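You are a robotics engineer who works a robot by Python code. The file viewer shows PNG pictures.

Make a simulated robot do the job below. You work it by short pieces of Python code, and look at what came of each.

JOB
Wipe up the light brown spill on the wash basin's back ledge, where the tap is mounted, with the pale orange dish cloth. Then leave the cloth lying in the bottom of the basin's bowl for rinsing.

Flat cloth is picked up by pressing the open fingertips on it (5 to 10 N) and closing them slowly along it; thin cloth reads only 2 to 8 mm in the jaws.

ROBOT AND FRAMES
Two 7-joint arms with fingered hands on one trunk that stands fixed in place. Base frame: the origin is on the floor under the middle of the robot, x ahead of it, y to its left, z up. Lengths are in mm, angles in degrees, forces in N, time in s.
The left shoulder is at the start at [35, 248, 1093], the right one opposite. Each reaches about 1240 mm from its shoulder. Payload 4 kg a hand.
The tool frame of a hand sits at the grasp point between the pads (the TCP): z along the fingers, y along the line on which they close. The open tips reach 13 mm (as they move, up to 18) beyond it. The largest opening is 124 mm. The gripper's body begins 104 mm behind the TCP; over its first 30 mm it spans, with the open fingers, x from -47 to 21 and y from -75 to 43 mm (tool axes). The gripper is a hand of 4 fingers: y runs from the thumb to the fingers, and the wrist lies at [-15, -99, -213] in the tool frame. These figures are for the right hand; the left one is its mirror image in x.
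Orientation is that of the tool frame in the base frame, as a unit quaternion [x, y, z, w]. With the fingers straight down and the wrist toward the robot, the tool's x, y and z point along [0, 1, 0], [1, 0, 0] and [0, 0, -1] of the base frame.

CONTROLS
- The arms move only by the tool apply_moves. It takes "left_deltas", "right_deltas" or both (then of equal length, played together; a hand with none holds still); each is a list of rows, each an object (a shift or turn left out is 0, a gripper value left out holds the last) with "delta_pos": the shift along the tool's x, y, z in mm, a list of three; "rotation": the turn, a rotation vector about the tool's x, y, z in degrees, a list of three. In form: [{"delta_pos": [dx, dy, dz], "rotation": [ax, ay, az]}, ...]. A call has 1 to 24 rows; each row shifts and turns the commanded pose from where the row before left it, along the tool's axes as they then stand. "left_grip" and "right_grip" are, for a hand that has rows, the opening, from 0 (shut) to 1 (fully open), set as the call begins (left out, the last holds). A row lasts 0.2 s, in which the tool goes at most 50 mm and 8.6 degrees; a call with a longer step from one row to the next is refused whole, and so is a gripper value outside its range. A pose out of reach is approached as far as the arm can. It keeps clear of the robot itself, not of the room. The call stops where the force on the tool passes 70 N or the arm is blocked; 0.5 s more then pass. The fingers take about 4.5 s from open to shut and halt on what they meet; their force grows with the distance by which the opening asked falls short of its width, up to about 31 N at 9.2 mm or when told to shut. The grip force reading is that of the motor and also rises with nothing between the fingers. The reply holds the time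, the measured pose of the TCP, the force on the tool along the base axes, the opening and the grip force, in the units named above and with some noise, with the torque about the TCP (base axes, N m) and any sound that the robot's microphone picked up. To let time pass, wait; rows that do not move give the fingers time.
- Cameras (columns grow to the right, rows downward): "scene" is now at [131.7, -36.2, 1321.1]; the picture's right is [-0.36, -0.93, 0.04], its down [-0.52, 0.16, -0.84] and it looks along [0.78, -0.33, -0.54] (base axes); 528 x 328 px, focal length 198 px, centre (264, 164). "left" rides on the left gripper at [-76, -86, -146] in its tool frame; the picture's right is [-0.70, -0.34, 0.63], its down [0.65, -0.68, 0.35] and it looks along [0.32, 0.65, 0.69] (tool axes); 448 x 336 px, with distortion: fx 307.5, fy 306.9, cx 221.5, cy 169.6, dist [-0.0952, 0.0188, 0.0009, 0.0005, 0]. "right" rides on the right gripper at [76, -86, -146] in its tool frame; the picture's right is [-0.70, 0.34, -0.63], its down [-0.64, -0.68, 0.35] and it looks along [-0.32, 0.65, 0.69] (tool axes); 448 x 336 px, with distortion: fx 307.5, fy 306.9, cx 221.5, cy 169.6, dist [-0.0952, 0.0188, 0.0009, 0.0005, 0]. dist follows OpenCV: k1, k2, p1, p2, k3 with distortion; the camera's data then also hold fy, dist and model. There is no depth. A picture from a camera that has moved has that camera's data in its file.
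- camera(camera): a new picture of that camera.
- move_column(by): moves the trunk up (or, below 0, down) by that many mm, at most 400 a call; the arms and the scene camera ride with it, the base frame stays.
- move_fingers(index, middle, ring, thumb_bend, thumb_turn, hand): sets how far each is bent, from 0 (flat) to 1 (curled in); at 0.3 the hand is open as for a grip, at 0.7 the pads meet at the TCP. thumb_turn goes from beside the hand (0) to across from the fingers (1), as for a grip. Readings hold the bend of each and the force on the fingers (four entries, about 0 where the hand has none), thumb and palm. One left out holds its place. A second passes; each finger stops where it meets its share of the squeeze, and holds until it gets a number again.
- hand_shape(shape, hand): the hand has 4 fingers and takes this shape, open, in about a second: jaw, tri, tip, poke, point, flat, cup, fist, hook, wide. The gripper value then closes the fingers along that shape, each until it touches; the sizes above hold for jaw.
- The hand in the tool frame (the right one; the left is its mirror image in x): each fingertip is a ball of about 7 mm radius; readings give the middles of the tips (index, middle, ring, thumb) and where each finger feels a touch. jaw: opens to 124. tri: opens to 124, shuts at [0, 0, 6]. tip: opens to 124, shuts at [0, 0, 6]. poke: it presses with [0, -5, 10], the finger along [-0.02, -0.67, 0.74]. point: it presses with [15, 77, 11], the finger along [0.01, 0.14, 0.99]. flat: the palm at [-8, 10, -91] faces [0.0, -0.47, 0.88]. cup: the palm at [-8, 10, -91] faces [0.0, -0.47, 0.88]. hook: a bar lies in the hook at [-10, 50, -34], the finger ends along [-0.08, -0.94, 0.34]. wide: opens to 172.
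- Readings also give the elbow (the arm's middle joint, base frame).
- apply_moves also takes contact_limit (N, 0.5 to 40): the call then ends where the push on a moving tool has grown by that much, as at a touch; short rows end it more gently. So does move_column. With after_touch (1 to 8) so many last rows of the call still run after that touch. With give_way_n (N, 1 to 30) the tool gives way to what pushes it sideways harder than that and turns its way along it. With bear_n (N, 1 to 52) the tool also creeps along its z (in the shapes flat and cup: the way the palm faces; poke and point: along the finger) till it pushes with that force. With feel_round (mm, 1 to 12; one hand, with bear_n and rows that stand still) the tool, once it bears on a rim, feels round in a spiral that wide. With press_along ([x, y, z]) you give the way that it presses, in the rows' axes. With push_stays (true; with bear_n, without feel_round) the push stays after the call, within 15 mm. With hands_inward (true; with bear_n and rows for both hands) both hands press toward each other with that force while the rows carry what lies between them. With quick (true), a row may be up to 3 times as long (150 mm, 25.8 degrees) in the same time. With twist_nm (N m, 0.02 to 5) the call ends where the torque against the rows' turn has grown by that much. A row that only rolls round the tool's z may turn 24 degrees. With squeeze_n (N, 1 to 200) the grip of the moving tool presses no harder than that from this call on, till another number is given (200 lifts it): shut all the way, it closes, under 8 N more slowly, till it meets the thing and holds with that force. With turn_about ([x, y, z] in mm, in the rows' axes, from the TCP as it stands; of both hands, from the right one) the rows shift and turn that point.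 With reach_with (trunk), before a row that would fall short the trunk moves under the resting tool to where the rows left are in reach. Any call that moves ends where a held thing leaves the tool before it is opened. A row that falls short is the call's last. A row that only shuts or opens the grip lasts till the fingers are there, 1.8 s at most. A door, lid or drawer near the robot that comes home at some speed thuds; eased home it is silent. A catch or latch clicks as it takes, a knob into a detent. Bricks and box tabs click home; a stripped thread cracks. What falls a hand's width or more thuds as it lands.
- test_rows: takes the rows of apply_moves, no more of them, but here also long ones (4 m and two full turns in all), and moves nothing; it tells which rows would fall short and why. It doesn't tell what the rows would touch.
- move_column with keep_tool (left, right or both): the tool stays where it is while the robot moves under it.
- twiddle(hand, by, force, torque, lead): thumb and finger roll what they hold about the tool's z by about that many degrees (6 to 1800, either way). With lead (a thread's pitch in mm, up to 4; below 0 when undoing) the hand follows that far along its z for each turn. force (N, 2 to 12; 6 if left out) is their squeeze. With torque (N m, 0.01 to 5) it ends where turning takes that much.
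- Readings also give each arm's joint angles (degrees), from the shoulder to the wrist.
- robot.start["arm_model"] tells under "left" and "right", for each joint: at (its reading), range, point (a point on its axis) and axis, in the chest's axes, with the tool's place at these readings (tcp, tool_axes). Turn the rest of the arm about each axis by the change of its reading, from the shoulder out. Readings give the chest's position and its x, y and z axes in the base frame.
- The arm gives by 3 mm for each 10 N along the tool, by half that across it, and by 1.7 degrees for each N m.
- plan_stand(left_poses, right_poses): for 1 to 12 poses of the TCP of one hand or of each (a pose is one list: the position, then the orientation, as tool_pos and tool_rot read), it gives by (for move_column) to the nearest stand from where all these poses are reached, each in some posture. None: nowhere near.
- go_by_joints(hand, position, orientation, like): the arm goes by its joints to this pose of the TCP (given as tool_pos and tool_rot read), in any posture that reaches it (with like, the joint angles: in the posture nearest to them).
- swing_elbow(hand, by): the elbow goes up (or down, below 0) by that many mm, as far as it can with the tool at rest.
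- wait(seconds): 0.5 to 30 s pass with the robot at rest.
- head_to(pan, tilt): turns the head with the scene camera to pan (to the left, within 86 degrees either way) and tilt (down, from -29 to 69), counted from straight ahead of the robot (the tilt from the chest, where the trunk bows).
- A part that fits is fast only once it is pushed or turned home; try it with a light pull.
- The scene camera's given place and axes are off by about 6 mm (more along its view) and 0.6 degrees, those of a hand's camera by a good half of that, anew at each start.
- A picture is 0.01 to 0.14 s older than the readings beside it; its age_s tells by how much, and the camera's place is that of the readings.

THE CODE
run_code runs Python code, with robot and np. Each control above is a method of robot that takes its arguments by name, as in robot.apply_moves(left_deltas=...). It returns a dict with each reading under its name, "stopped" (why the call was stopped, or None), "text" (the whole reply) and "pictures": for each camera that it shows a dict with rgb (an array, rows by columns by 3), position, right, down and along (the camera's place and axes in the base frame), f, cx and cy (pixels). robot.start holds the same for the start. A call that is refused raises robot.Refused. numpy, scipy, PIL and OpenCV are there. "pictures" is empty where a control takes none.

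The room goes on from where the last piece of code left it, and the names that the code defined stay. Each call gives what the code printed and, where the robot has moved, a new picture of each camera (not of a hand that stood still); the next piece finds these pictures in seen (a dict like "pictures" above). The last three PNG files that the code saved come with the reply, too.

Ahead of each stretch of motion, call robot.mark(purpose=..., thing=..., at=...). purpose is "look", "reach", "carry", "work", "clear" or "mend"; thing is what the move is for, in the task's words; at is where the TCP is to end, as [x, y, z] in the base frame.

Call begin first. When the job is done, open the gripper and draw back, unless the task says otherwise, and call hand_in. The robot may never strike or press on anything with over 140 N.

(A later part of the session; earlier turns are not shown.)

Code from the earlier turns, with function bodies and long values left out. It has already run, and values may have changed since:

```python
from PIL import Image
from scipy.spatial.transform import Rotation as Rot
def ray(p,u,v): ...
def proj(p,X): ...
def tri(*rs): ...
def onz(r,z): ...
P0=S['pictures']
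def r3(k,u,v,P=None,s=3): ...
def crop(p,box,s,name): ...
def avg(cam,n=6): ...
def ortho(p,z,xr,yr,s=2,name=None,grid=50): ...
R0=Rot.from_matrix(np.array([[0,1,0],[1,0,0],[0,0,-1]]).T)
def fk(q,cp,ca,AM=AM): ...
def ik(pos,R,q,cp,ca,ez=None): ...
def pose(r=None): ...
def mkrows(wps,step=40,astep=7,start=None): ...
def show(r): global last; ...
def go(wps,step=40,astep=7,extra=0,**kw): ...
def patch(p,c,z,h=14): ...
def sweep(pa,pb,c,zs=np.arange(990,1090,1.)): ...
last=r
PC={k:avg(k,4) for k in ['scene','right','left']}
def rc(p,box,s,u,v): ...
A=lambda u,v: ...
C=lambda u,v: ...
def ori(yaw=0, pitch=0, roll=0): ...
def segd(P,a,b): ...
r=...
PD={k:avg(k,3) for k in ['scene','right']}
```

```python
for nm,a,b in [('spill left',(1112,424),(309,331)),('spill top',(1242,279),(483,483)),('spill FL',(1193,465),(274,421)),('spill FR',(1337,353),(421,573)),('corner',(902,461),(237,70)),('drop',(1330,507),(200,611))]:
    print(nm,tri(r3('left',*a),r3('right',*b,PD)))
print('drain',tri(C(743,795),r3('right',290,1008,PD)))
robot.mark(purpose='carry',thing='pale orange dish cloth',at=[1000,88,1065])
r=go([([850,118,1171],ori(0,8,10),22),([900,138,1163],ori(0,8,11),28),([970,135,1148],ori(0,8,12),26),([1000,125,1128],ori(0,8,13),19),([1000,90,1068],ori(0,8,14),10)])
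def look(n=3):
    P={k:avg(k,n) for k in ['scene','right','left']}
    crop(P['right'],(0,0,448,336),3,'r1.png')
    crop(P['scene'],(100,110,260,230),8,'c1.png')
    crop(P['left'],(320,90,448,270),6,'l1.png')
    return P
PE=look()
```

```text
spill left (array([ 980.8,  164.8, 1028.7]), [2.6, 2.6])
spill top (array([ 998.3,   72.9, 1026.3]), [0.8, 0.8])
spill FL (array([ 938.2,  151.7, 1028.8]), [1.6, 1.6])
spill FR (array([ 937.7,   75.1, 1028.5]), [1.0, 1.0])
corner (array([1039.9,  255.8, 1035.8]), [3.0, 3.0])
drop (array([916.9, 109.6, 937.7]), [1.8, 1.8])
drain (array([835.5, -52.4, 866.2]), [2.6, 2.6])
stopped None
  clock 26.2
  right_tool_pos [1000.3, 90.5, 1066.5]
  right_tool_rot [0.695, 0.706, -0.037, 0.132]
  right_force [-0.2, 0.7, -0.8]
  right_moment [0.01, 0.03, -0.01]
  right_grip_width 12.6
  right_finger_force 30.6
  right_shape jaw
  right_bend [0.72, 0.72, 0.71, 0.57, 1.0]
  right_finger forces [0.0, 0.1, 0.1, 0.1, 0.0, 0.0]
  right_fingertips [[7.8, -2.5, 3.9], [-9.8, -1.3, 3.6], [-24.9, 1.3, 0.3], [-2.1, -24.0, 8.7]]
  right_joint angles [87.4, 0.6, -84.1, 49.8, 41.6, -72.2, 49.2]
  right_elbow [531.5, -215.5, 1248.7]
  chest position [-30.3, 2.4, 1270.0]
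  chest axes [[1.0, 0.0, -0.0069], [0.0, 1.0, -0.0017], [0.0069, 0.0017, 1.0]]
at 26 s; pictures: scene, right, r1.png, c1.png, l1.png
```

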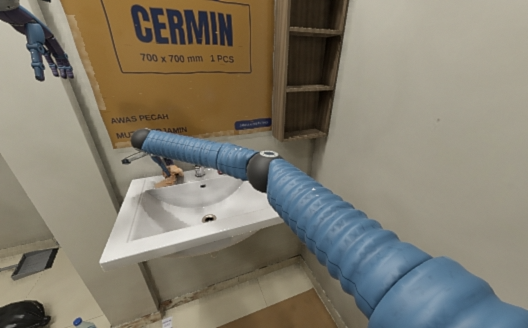

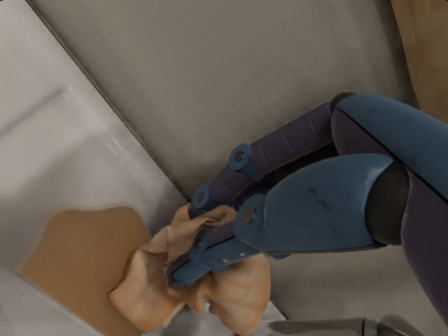

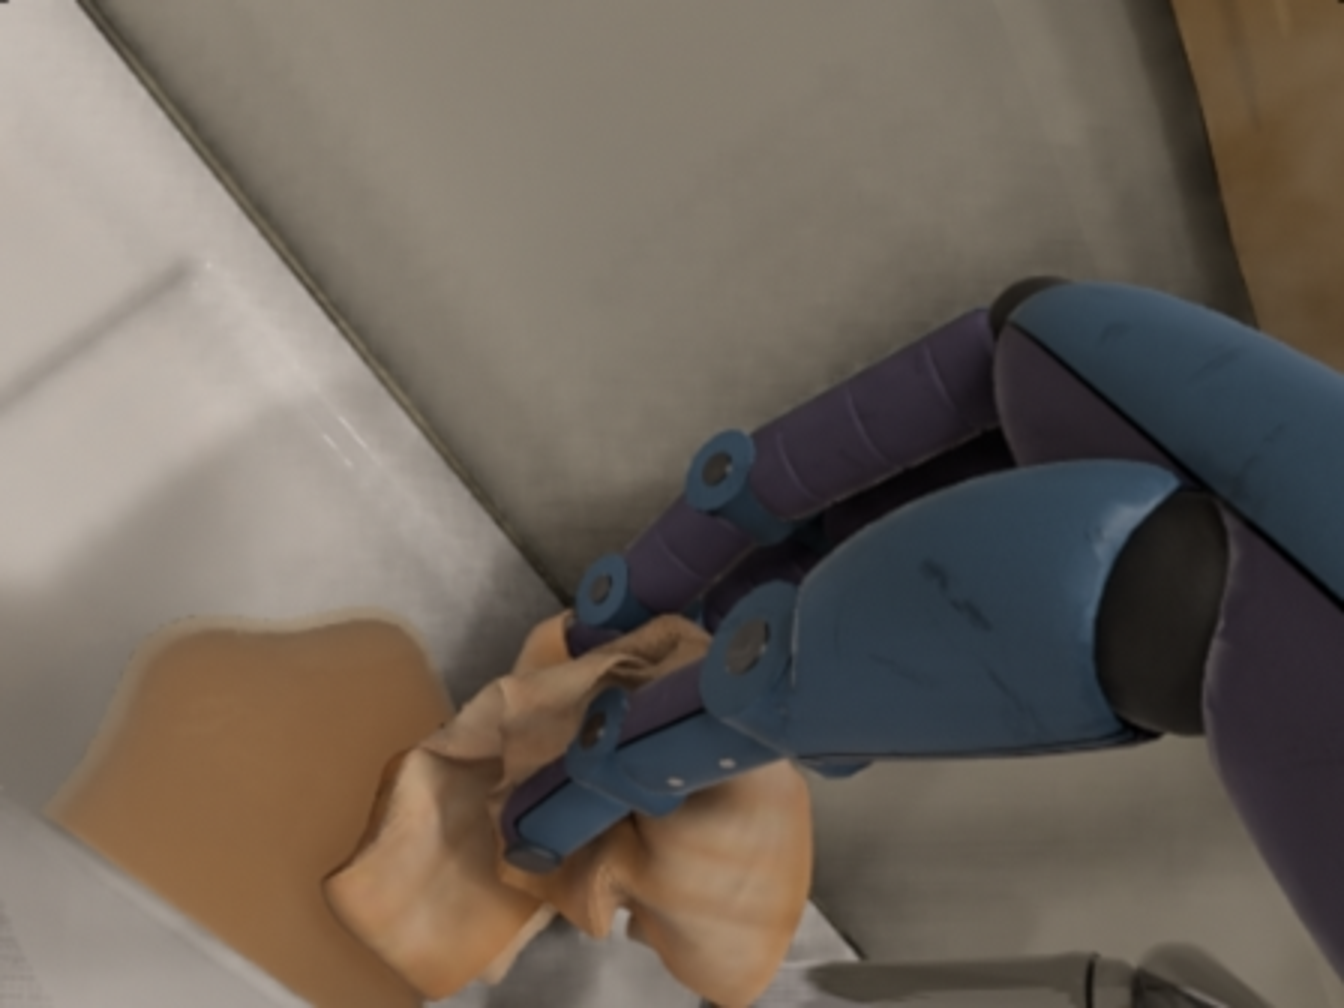

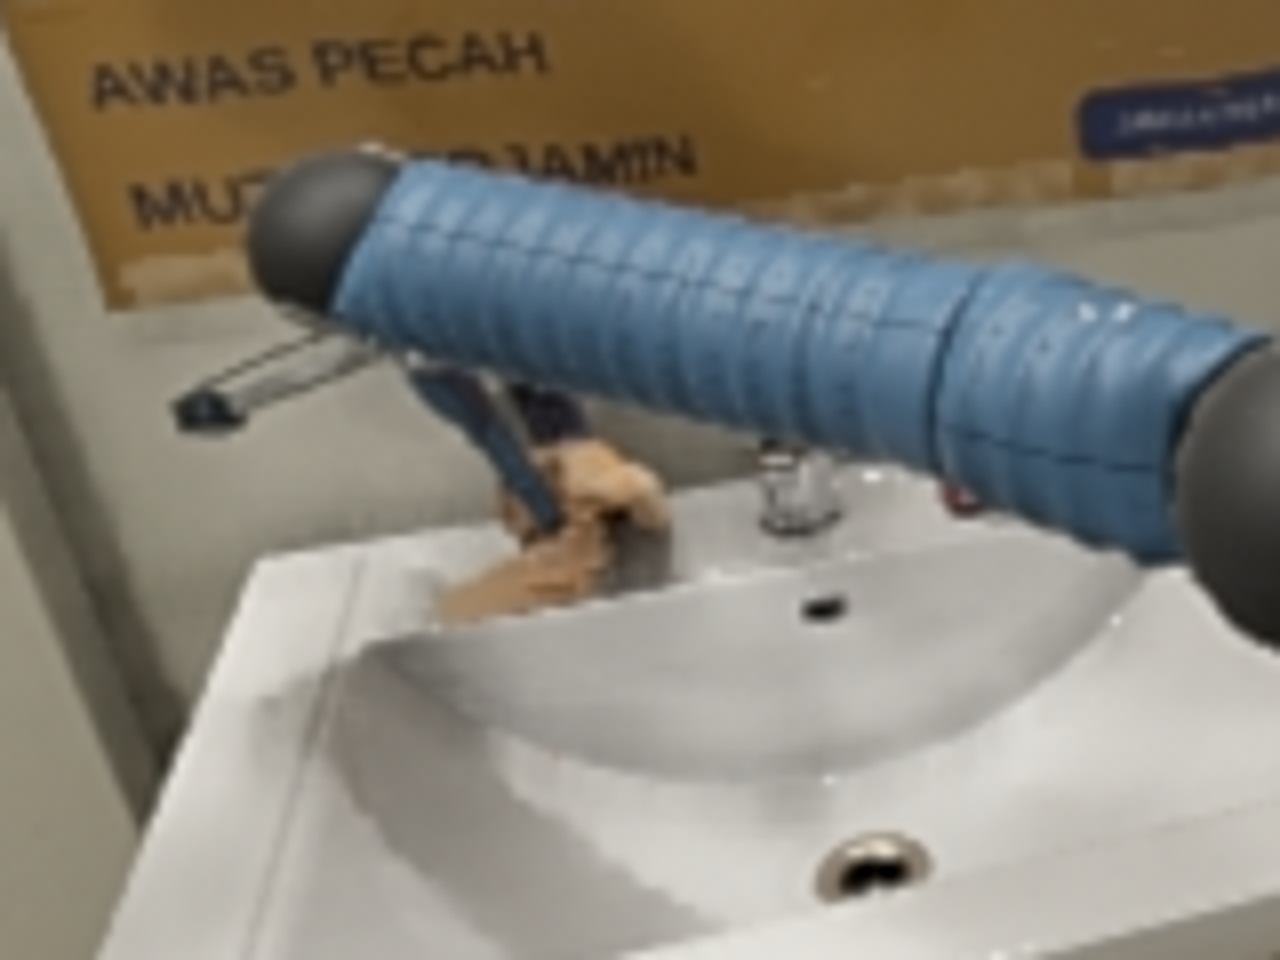

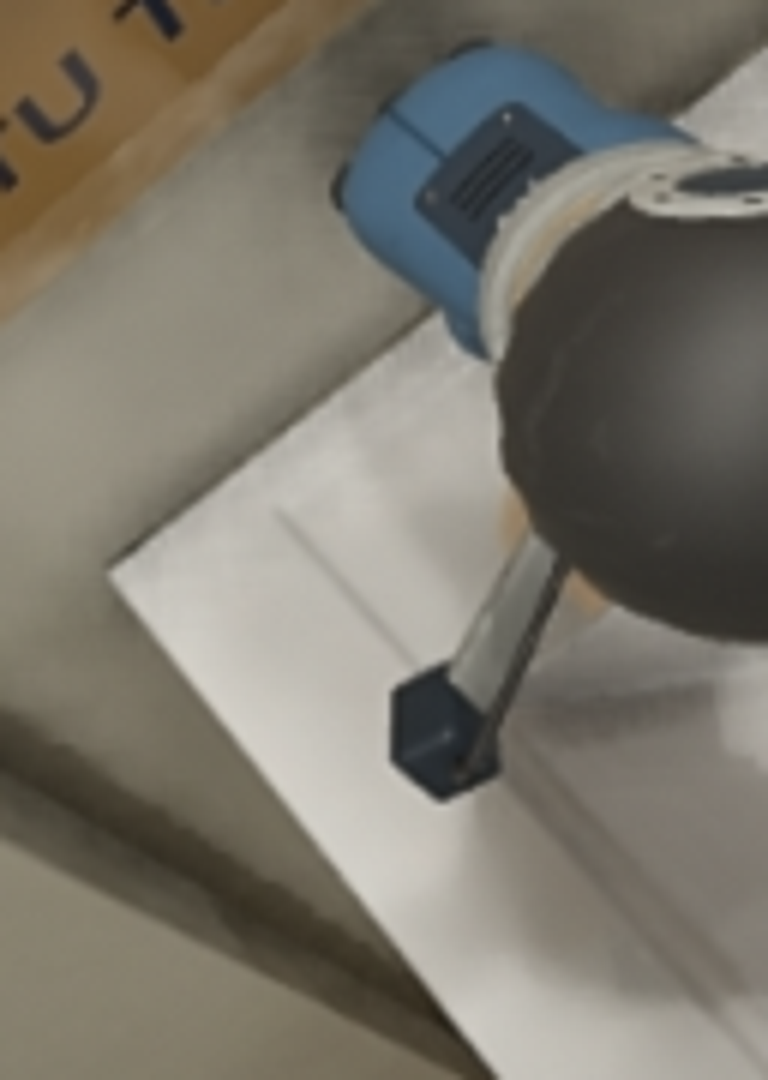

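```python
robot.mark(purpose='work',thing='light brown spill',at=[998,80,1038])
r=go([([998,80,1052],ori(0,6,14),5),([998,80,1028],ori(0,6,14),2)],contact_limit=4)
PF=look()
a=ortho(PE['right'],1022,(900,1070),(0,240),3,None,20);b=ortho(PF['right'],1022,(900,1070),(0,240),3,None,20)
I=Image.new('RGB',(a.width*2,a.height));I.paste(a,(0,0));I.paste(b,(a.width,0));I.save('o1.png')
crop(PF['right'],(0,0,448,336),3,'r1.png');crop(PF['scene'],(100,110,260,230),8,'c1.png')
```

```text
stopped stopped in row 9 (right hand): the force on the tool changed by as much as was asked; the commanded pose now lies on the row's line, as far along as the tool got
  clock 28.6
  right_tool_pos [997.4, 80.2, 1047.4]
  right_tool_rot [0.696, 0.705, -0.052, 0.124]
  right_force [0.7, -0.6, 3.1]
  right_moment [0.01, 0.01, 0.01]
  right_grip_width 12.6
  right_finger_force 31.4
  right_shape jaw
  right_bend [0.72, 0.72, 0.71, 0.57, 1.0]
  right_finger forces [0.0, 0.1, 0.1, 0.0, 0.0, 0.0]
  right_fingertips [[7.8, -2.5, 3.9], [-9.8, -1.3, 3.6], [-24.9, 1.3, 0.3], [-2.1, -24.0, 8.7]]
  right_joint angles [86.3, 0.9, -83.8, 49.5, 41.8, -72.7, 48.4]
  right_elbow [531.0, -221.0, 1234.3]
  chest position [-30.5, 2.4, 1270.0]
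  chest axes [[1.0, 0.0, -0.0067], [0.0, 1.0, -0.0016], [0.0067, 0.0016, 1.0]]
at 29 s; pictures: scene, right, o1.png, r1.png, c1.png
```

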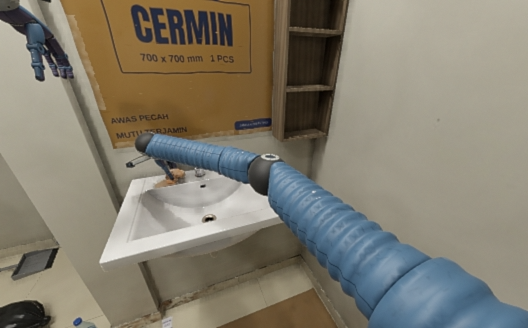

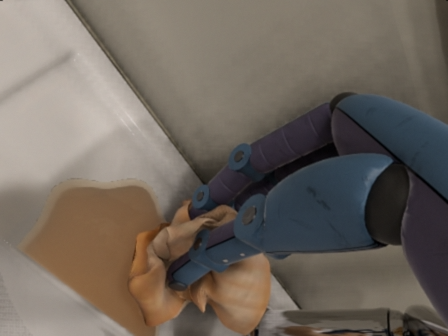

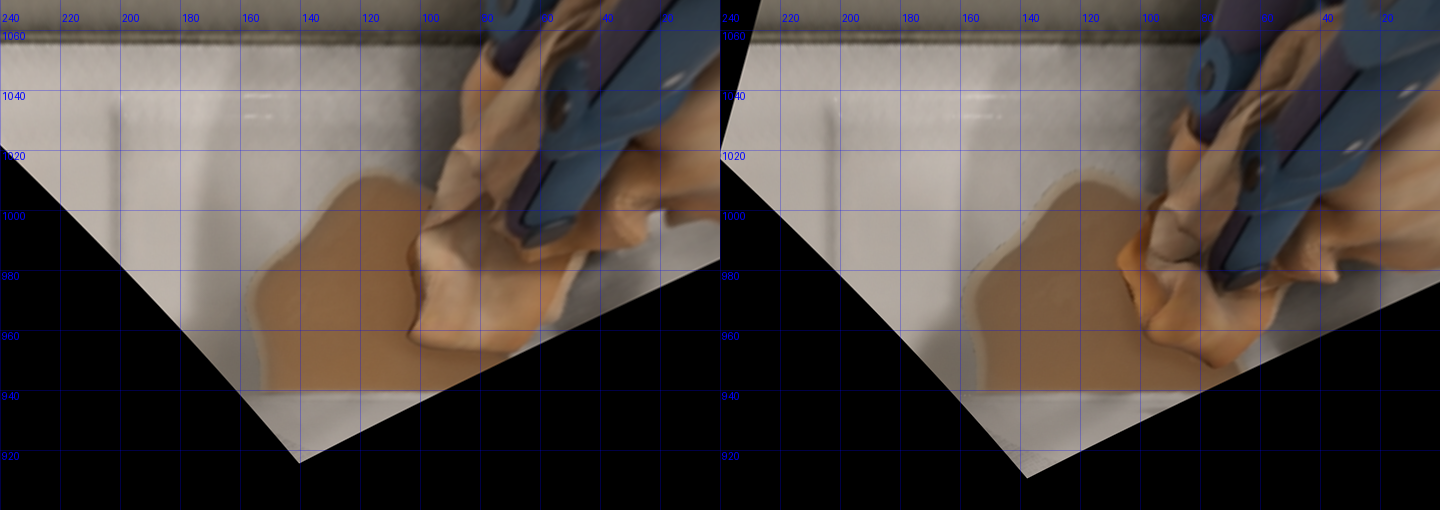

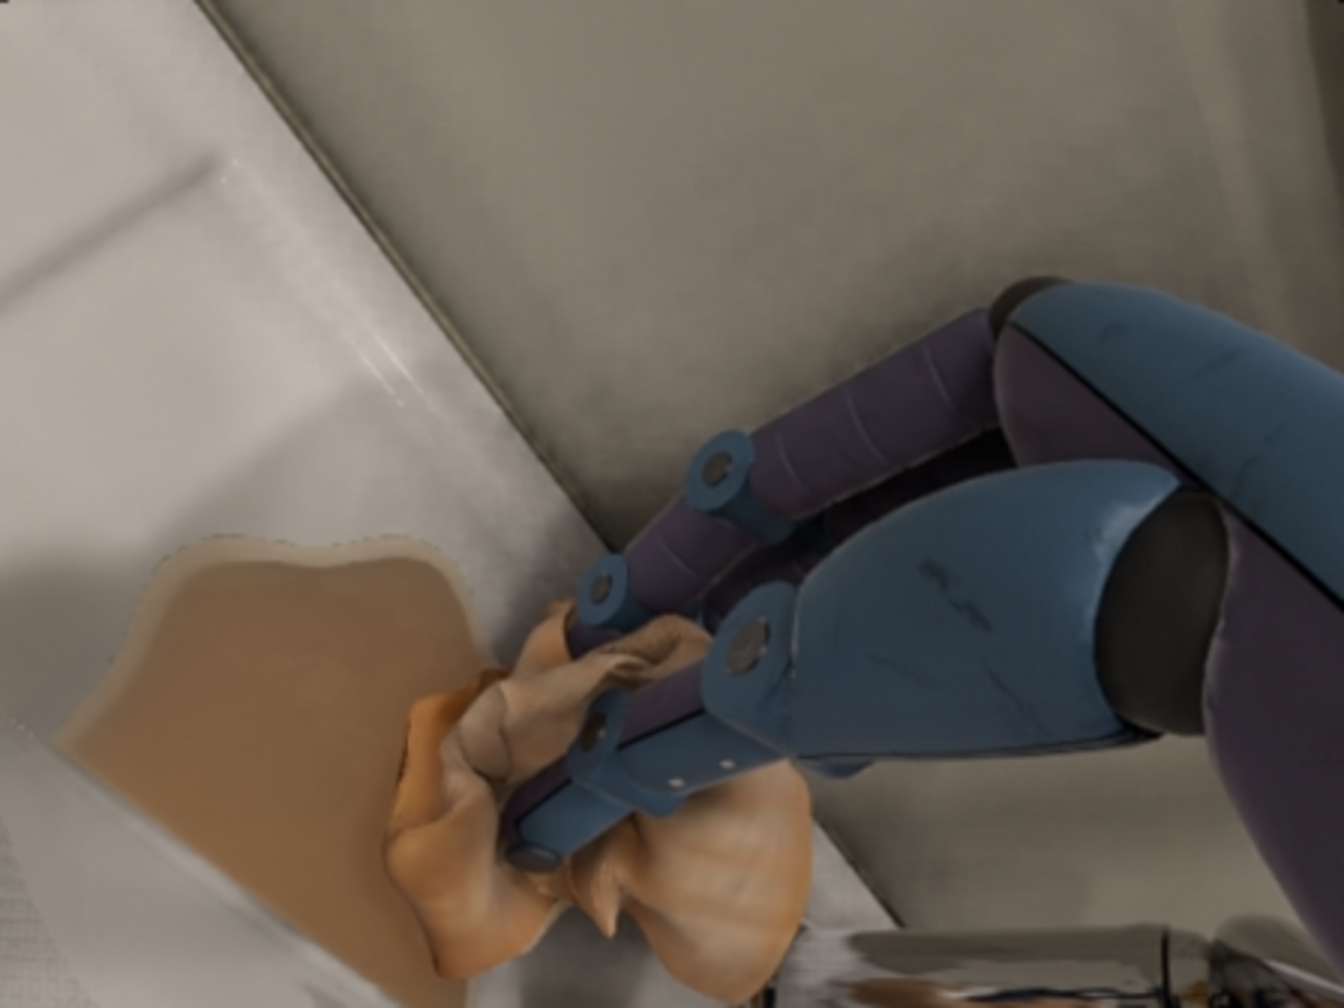

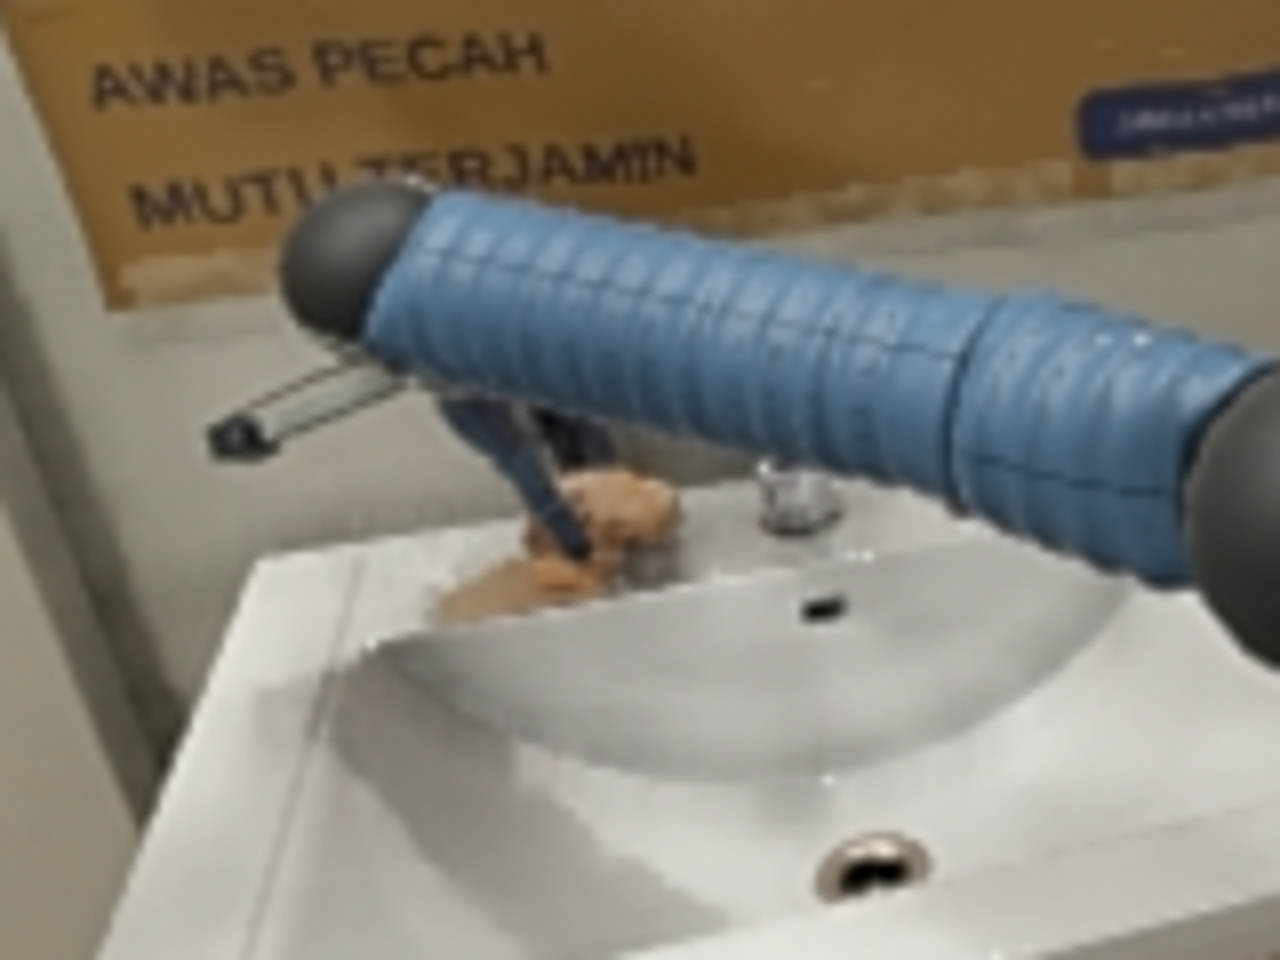

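```python
robot.mark(purpose='work',thing='light brown spill',at=[1000,168,1045])
z=pose()[0][2]
r=go([([1006,92,z],ori(0,10,13)),([1007,135,z],ori(0,10,9)),([1000,168,z],ori(0,9,6))],step=5,bear_n=5)
def look(n=3,name='o1.png'):
    P={k:avg(k,n) for k in ['scene','right']}
    crop(P['right'],(0,0,448,336),3,'r1.png')
    crop(P['scene'],(110,130,250,230),8,'c1.png')
    ortho(P['right'],1022,(900,1070),(0,240),4,name,20)
    return P
PG=look()
```

```text
stopped None
  clock 32.8
  right_tool_pos [1000.9, 167.2, 1046.3]
  right_tool_rot [0.7, 0.708, 0.018, 0.093]
  right_force [0.8, -1.8, 6.4]
  right_moment [-0.09, 0.08, 0.01]
  right_grip_width 11.0
  right_finger_force 31.0
  right_shape jaw
  right_bend [0.72, 0.72, 0.71, 0.58, 1.0]
  right_finger forces [0.1, 0.1, 0.0, 0.0, 0.0, 0.0]
  right_fingertips [[7.8, -2.5, 3.9], [-8.8, -1.2, 4.4], [-24.9, 1.3, 0.3], [-2.6, -22.8, 7.9]]
  right_joint angles [84.8, -5.4, -80.3, 43.4, 39.5, -67.0, 52.6]
  right_elbow [524.1, -160.8, 1226.1]
  chest position [-30.1, 1.9, 1268.7]
  chest axes [[1.0, -0.0001, -0.0064], [0.0001, 1.0, -0.0018], [0.0064, 0.0018, 1.0]]
at 33 s; pictures: scene, right, r1.png, c1.png, o1.png
```

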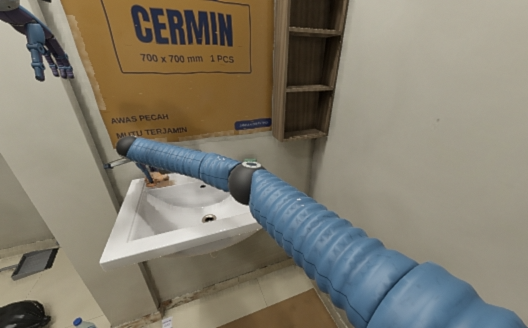

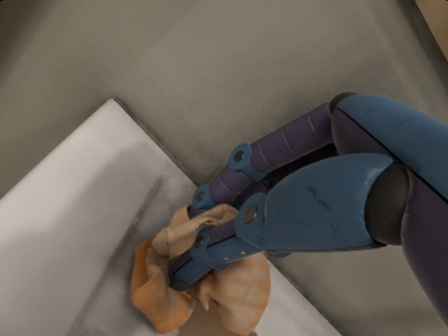

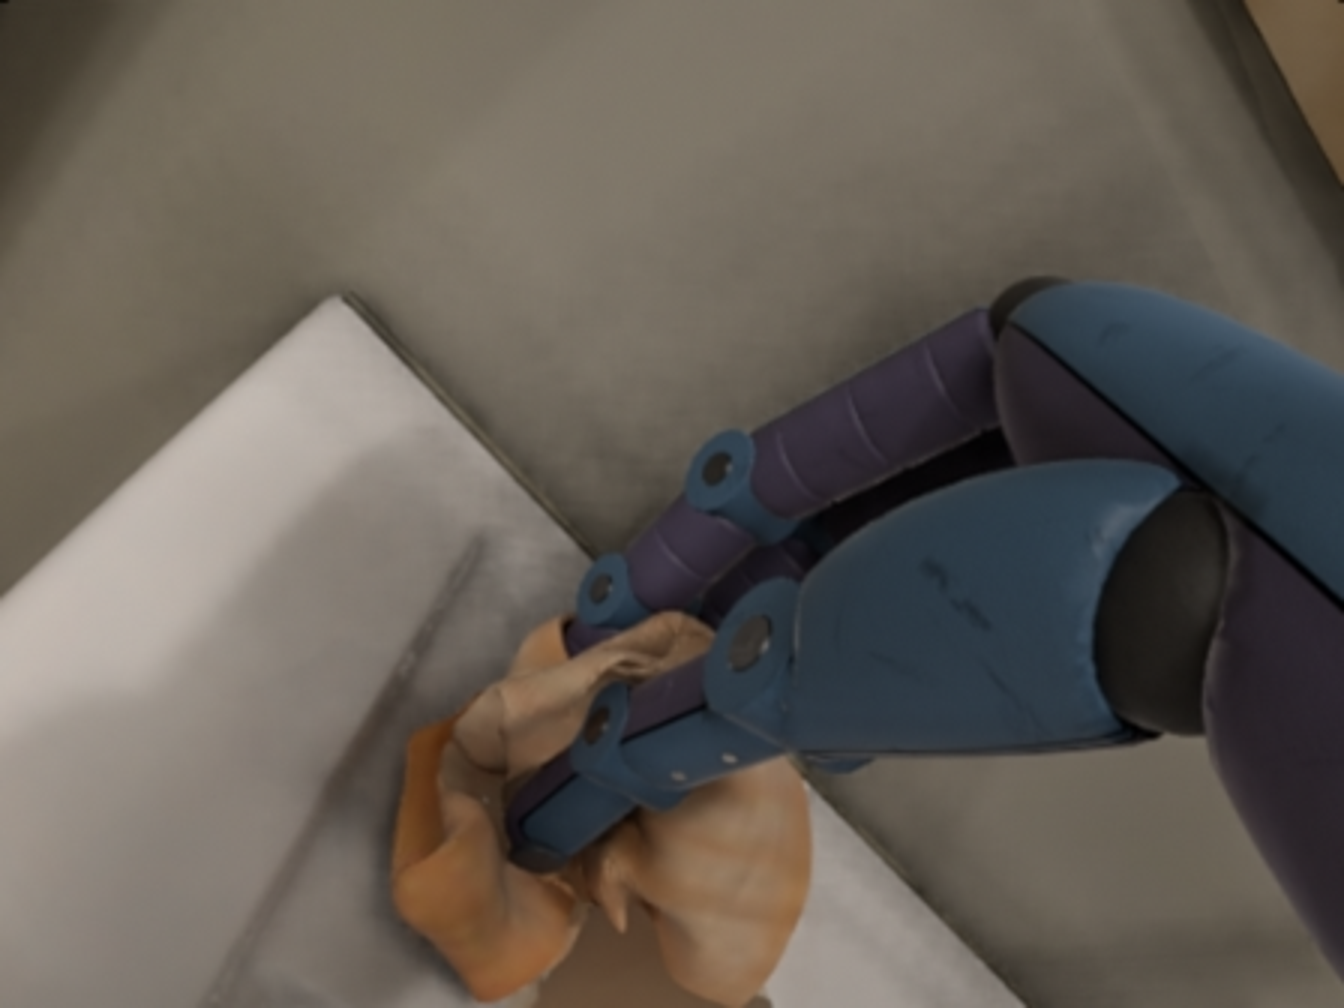

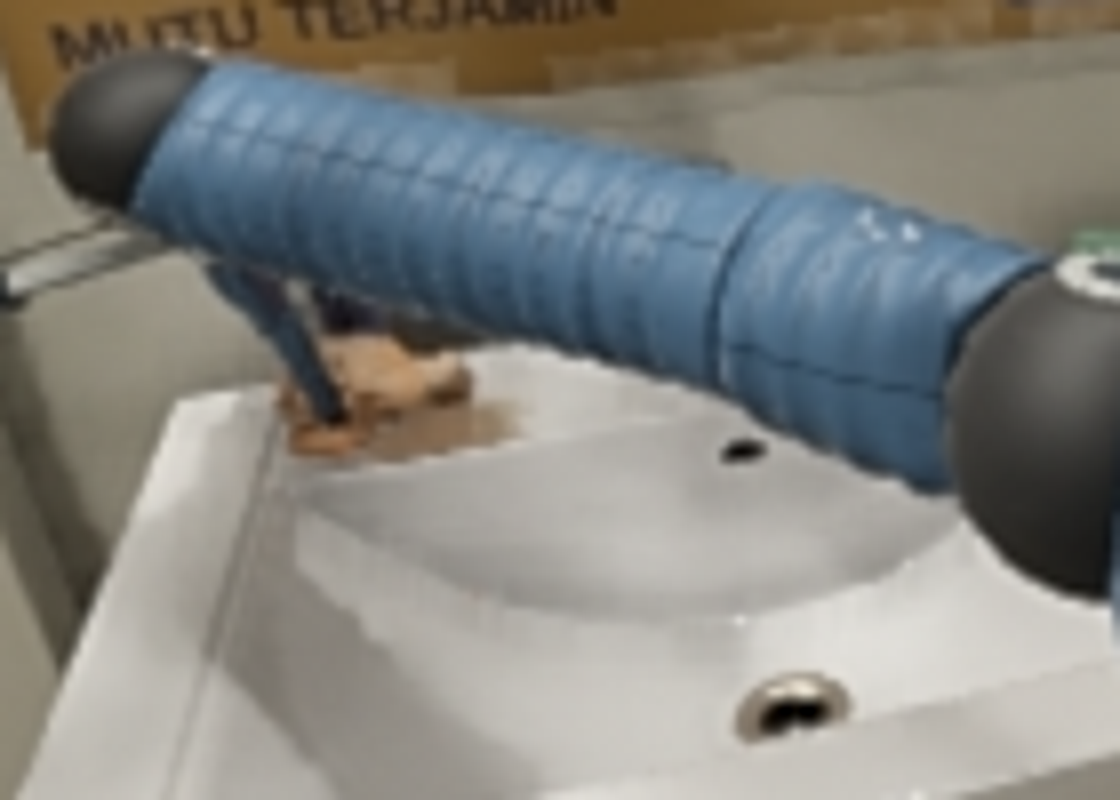

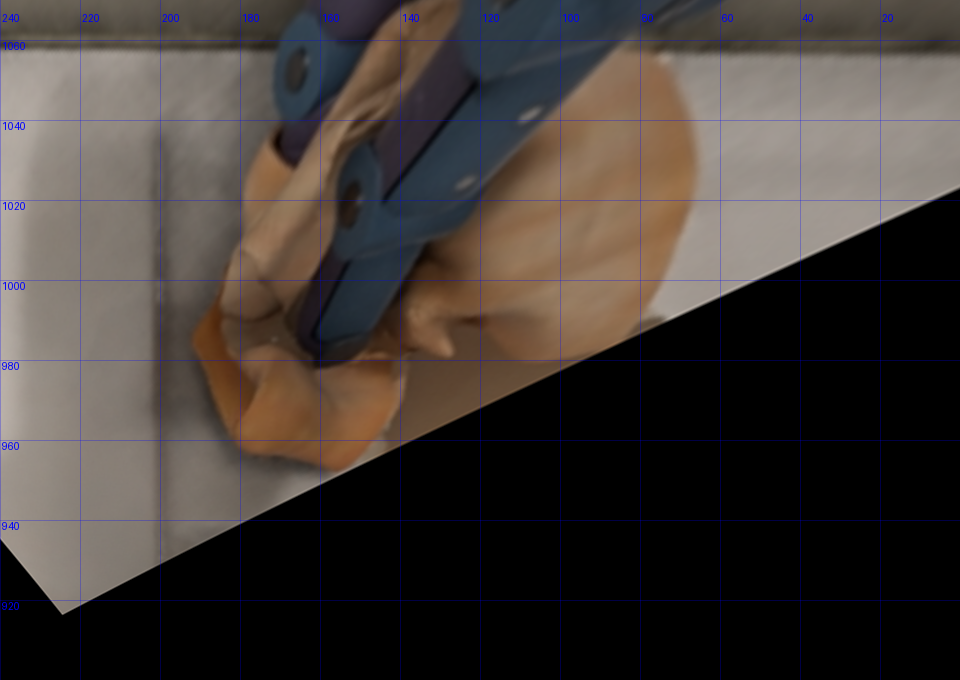

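```python
robot.mark(purpose='work',thing='light brown spill',at=[978,78,1045])
z=pose()[0][2]
r=go([([978,160,z],ori(0,7,6),6),([976,125,z],ori(0,6,9)),([977,78,z],ori(0,6,14))],step=4.3,bear_n=5)
PH=look()
```

```text
Traceback (most recent call last):
  File "code16", line 4, in <module>
    r=go([([978,160,z],ori(0,7,6),6),([976,125,z],ori(0,6,9)),([977,78,z],ori(0,6,14))],step=4.3,bear_n=5)
  File "code6", line 24, in go
    r=robot.apply_moves(right_deltas=rows,**kw);show(r);return r
Refused: the rows must be a list of 1 to 24 entries
at 33 s; pictures: none, as the robot has not moved
```

```python
r=go([([978,160,z],ori(0,7,6),6.5),([976,125,z],ori(0,6,9)),([977,78,z],ori(0,6,14))],step=4.4,bear_n=5)
PH=look()
```

```text
stopped None
  clock 37.8
  right_tool_pos [976.0, 78.9, 1046.1]
  right_tool_rot [0.698, 0.705, -0.048, 0.12]
  right_force [-0.3, 0.7, 2.7]
  right_moment [0.01, -0.02, -0.02]
  right_grip_width 10.9
  right_finger_force 30.9
  right_shape jaw
  right_bend [0.72, 0.72, 0.71, 0.58, 1.0]
  right_finger forces [0.0, 0.0, 0.0, 0.0, 0.0, 0.1]
  right_fingertips [[7.8, -2.5, 3.9], [-8.8, -1.2, 4.4], [-24.9, 1.3, 0.3], [-2.6, -22.8, 7.9]]
  right_joint angles [84.4, 3.4, -80.8, 55.8, 38.7, -76.2, 50.1]
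  right_elbow [526.5, -242.6, 1220.2]
  chest position [-29.8, 1.5, 1268.7]
  chest axes [[1.0, 0.0001, -0.0067], [-0.0001, 1.0, -0.0015], [0.0067, 0.0015, 1.0]]
at 38 s; pictures: scene, right, r1.png, c1.png, o1.png
```

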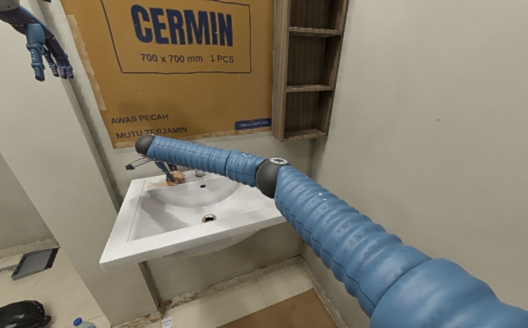

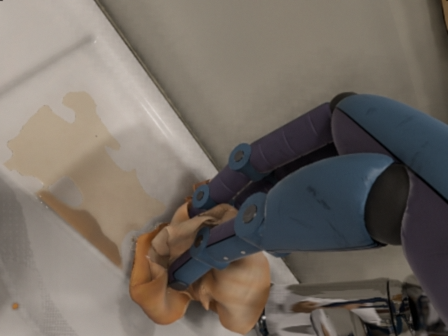

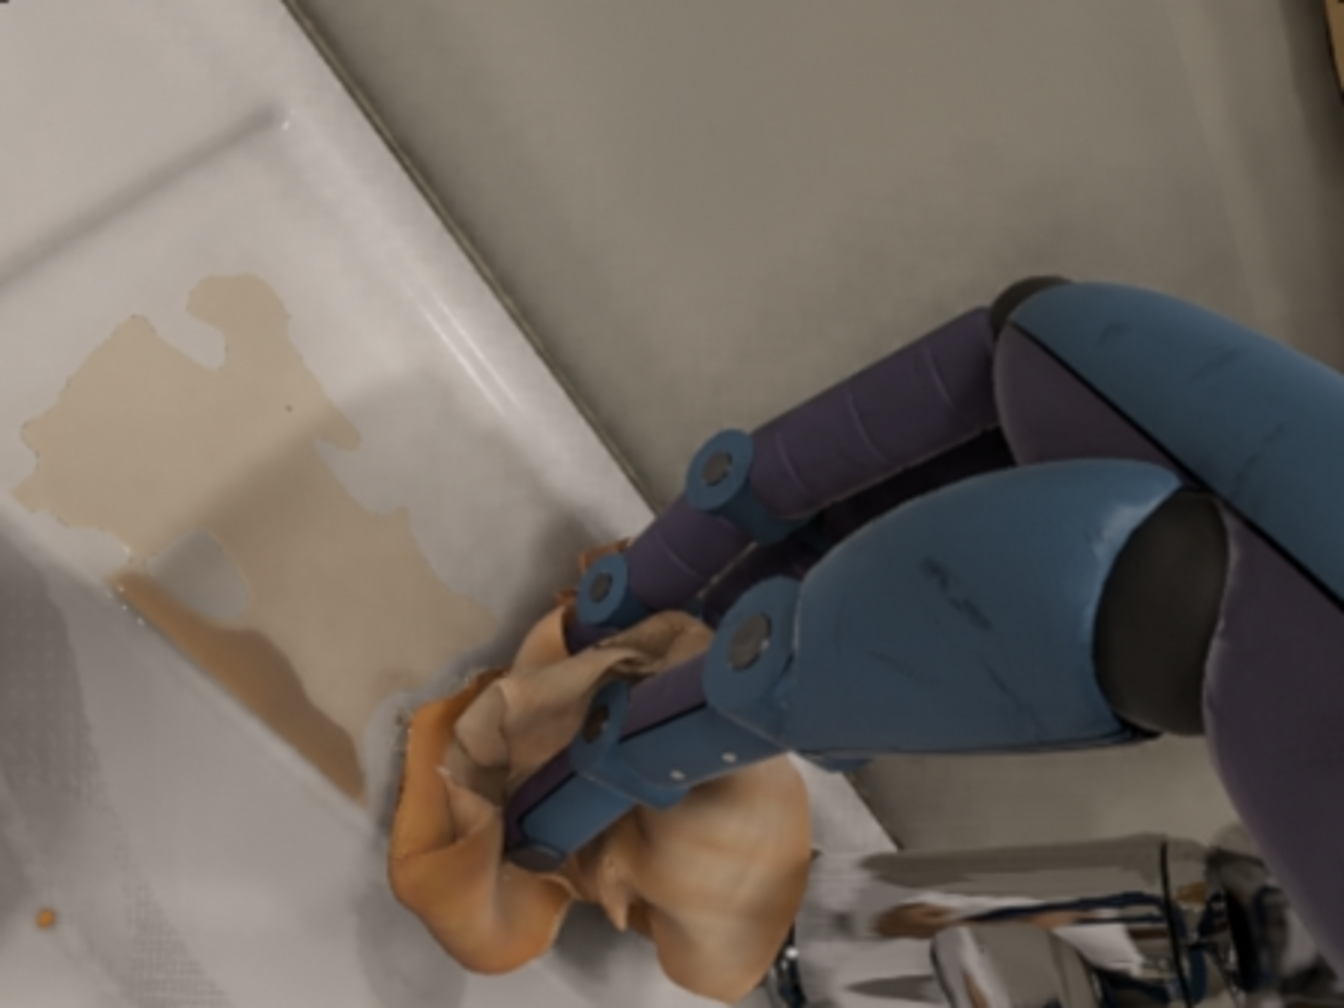

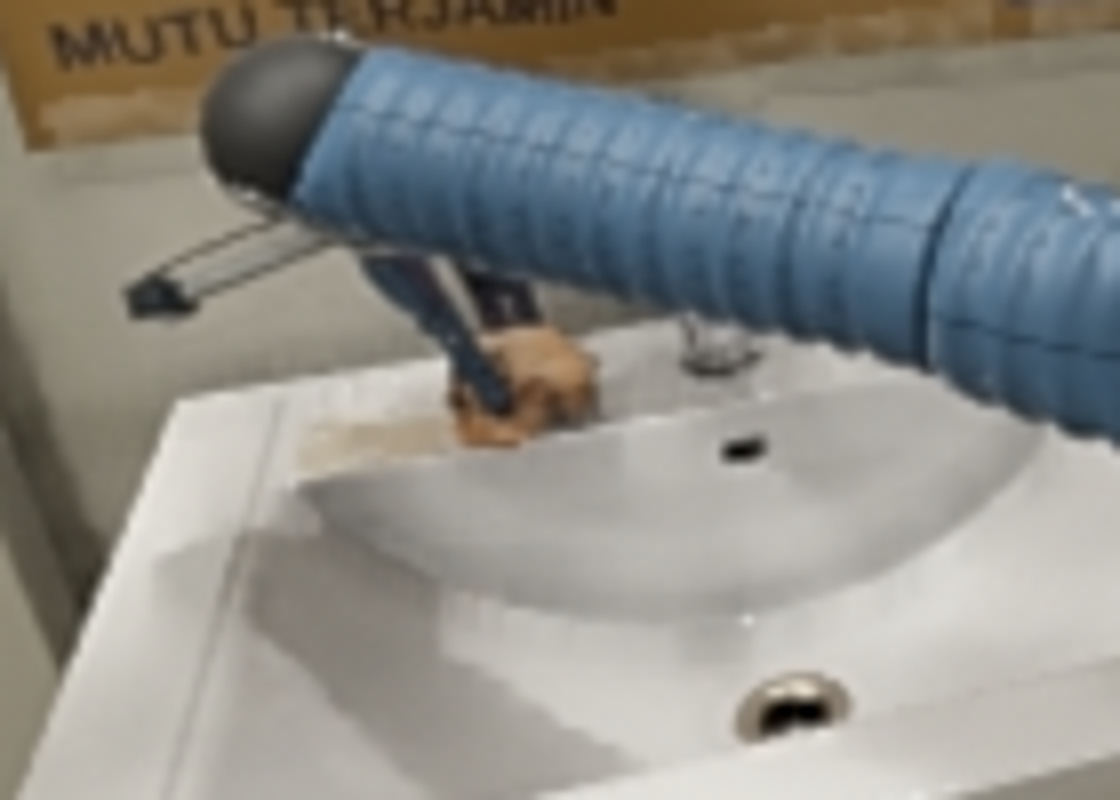

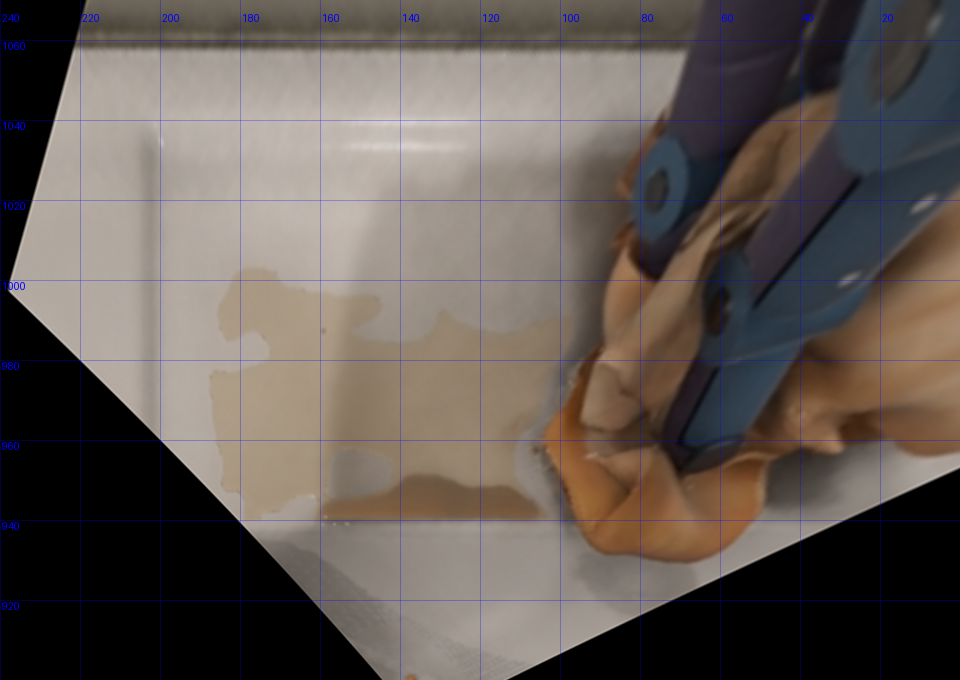

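```python
robot.mark(purpose='work',thing='light brown spill',at=[962,185,1045])
z=pose()[0][2]
r=go([([963,84,z],ori(0,3,12),5),([961,110,z],ori(0,2,2)),([961,140,z],ori(0,2,-7)),([962,184,z],ori(0,2,-10),5.6)],step=4.5,bear_n=5)
PI=look()
```

```text
stopped None
  clock 43.0
  right_tool_pos [961.5, 181.3, 1047.0]
  right_tool_rot [0.704, 0.705, 0.071, -0.048]
  right_force [0.3, -2.0, 3.5]
  right_moment [-0.06, 0.02, -0.02]
  right_grip_width 10.9
  right_finger_force 31.2
  right_shape jaw
  right_bend [0.72, 0.72, 0.71, 0.58, 1.0]
  right_finger forces [0.1, 0.1, 0.1, 0.1, 0.1, 0.1]
  right_fingertips [[7.8, -2.5, 3.9], [-10.1, -0.3, 3.6], [-24.9, 1.3, 0.3], [-2.6, -22.8, 7.9]]
  right_joint angles [79.8, 0.0, -69.8, 53.6, 44.1, -67.9, 56.1]
  right_elbow [523.4, -215.7, 1185.5]
  chest position [-29.9, 1.6, 1268.7]
  chest axes [[1.0, -0.0001, -0.0066], [0.0001, 1.0, -0.0016], [0.0066, 0.0016, 1.0]]
at 43 s; pictures: scene, right, r1.png, c1.png, o1.png
```

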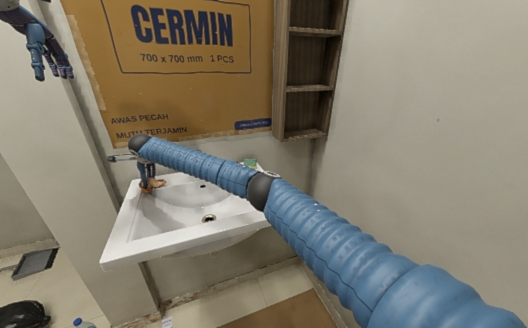

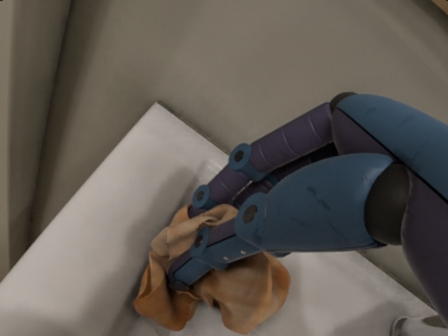

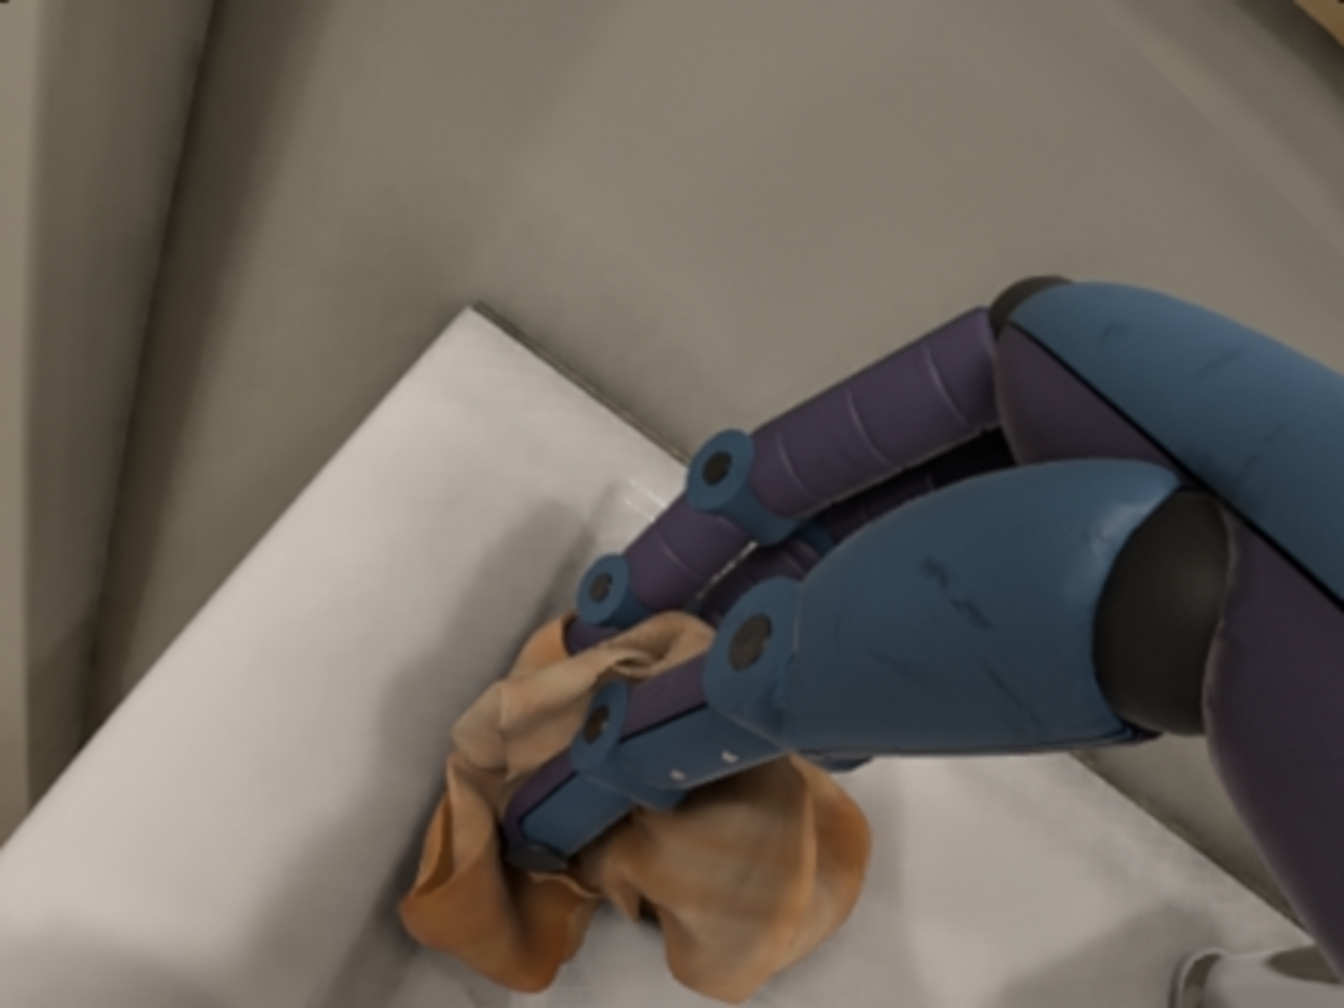

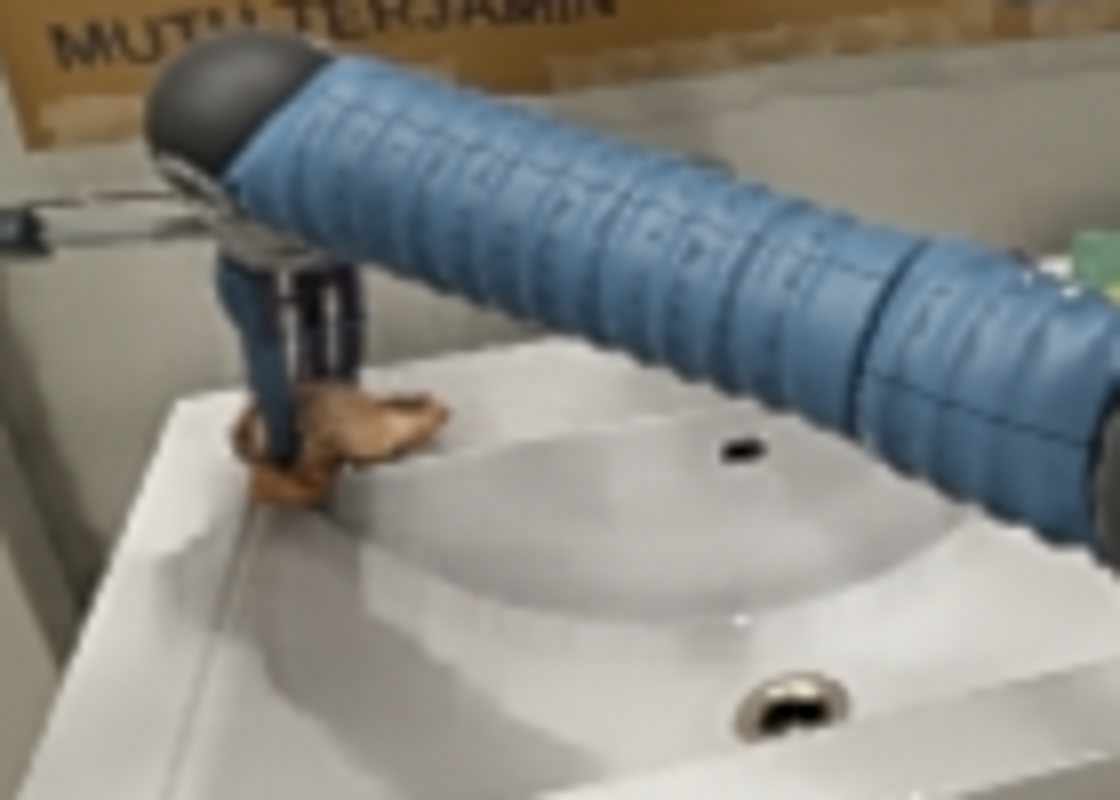

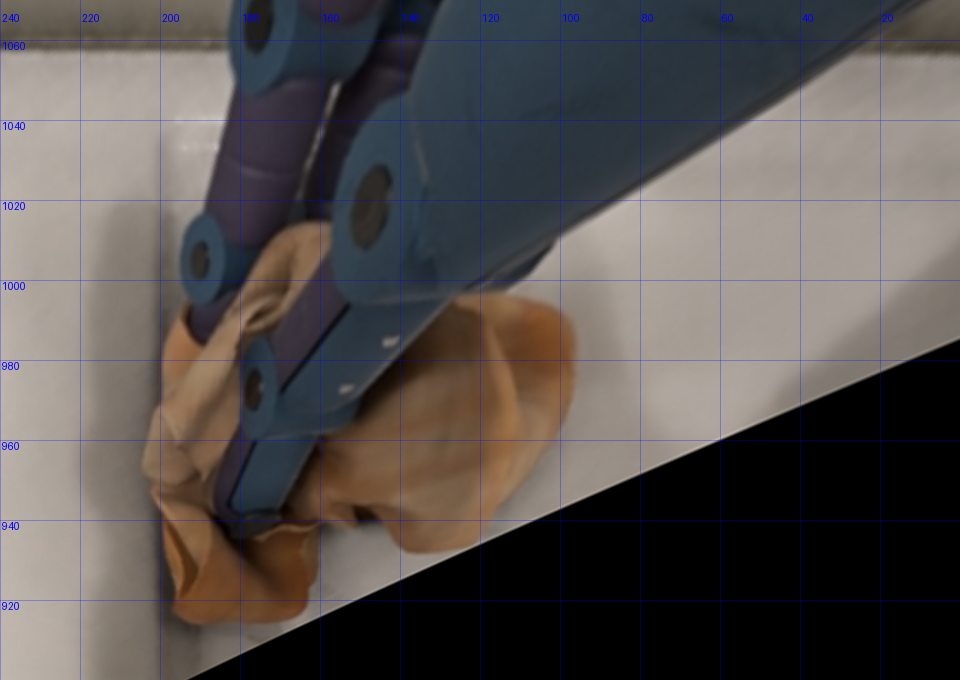

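```python
robot.mark(purpose='work',thing='light brown spill',at=[992,84,1045])
z=pose()[0][2]-0.5
r=go([([998,181,z],ori(0,6,-6),6.3),([997,140,z],ori(0,6,-3)),([995,112,z],ori(0,5,4)),([992,84,z],ori(0,5,12))],step=5.7,bear_n=5)
PJ=look()
```

```text
stopped None
  clock 48.3
  right_tool_pos [992.0, 88.2, 1046.1]
  right_tool_rot [0.699, 0.707, -0.037, 0.104]
  right_force [0.0, 0.9, 3.0]
  right_moment [-0.01, 0.04, -0.01]
  right_grip_width 10.7
  right_finger_force 30.8
  right_shape jaw
  right_bend [0.72, 0.72, 0.71, 0.58, 1.0]
  right_finger forces [0.0, 0.0, 0.0, 0.1, 0.1, 0.0]
  right_fingertips [[7.8, -2.5, 3.9], [-9.8, -1.0, 4.1], [-24.9, 1.3, 0.3], [-2.6, -22.8, 7.9]]
  right_joint angles [82.8, 0.9, -75.9, 50.7, 37.0, -74.5, 46.9]
  right_elbow [529.6, -221.4, 1209.9]
  chest position [-29.8, 1.7, 1268.7]
  chest axes [[1.0, 0.0, -0.0066], [0.0, 1.0, -0.0017], [0.0066, 0.0017, 1.0]]
at 48 s; pictures: scene, right, r1.png, c1.png, o1.png
```

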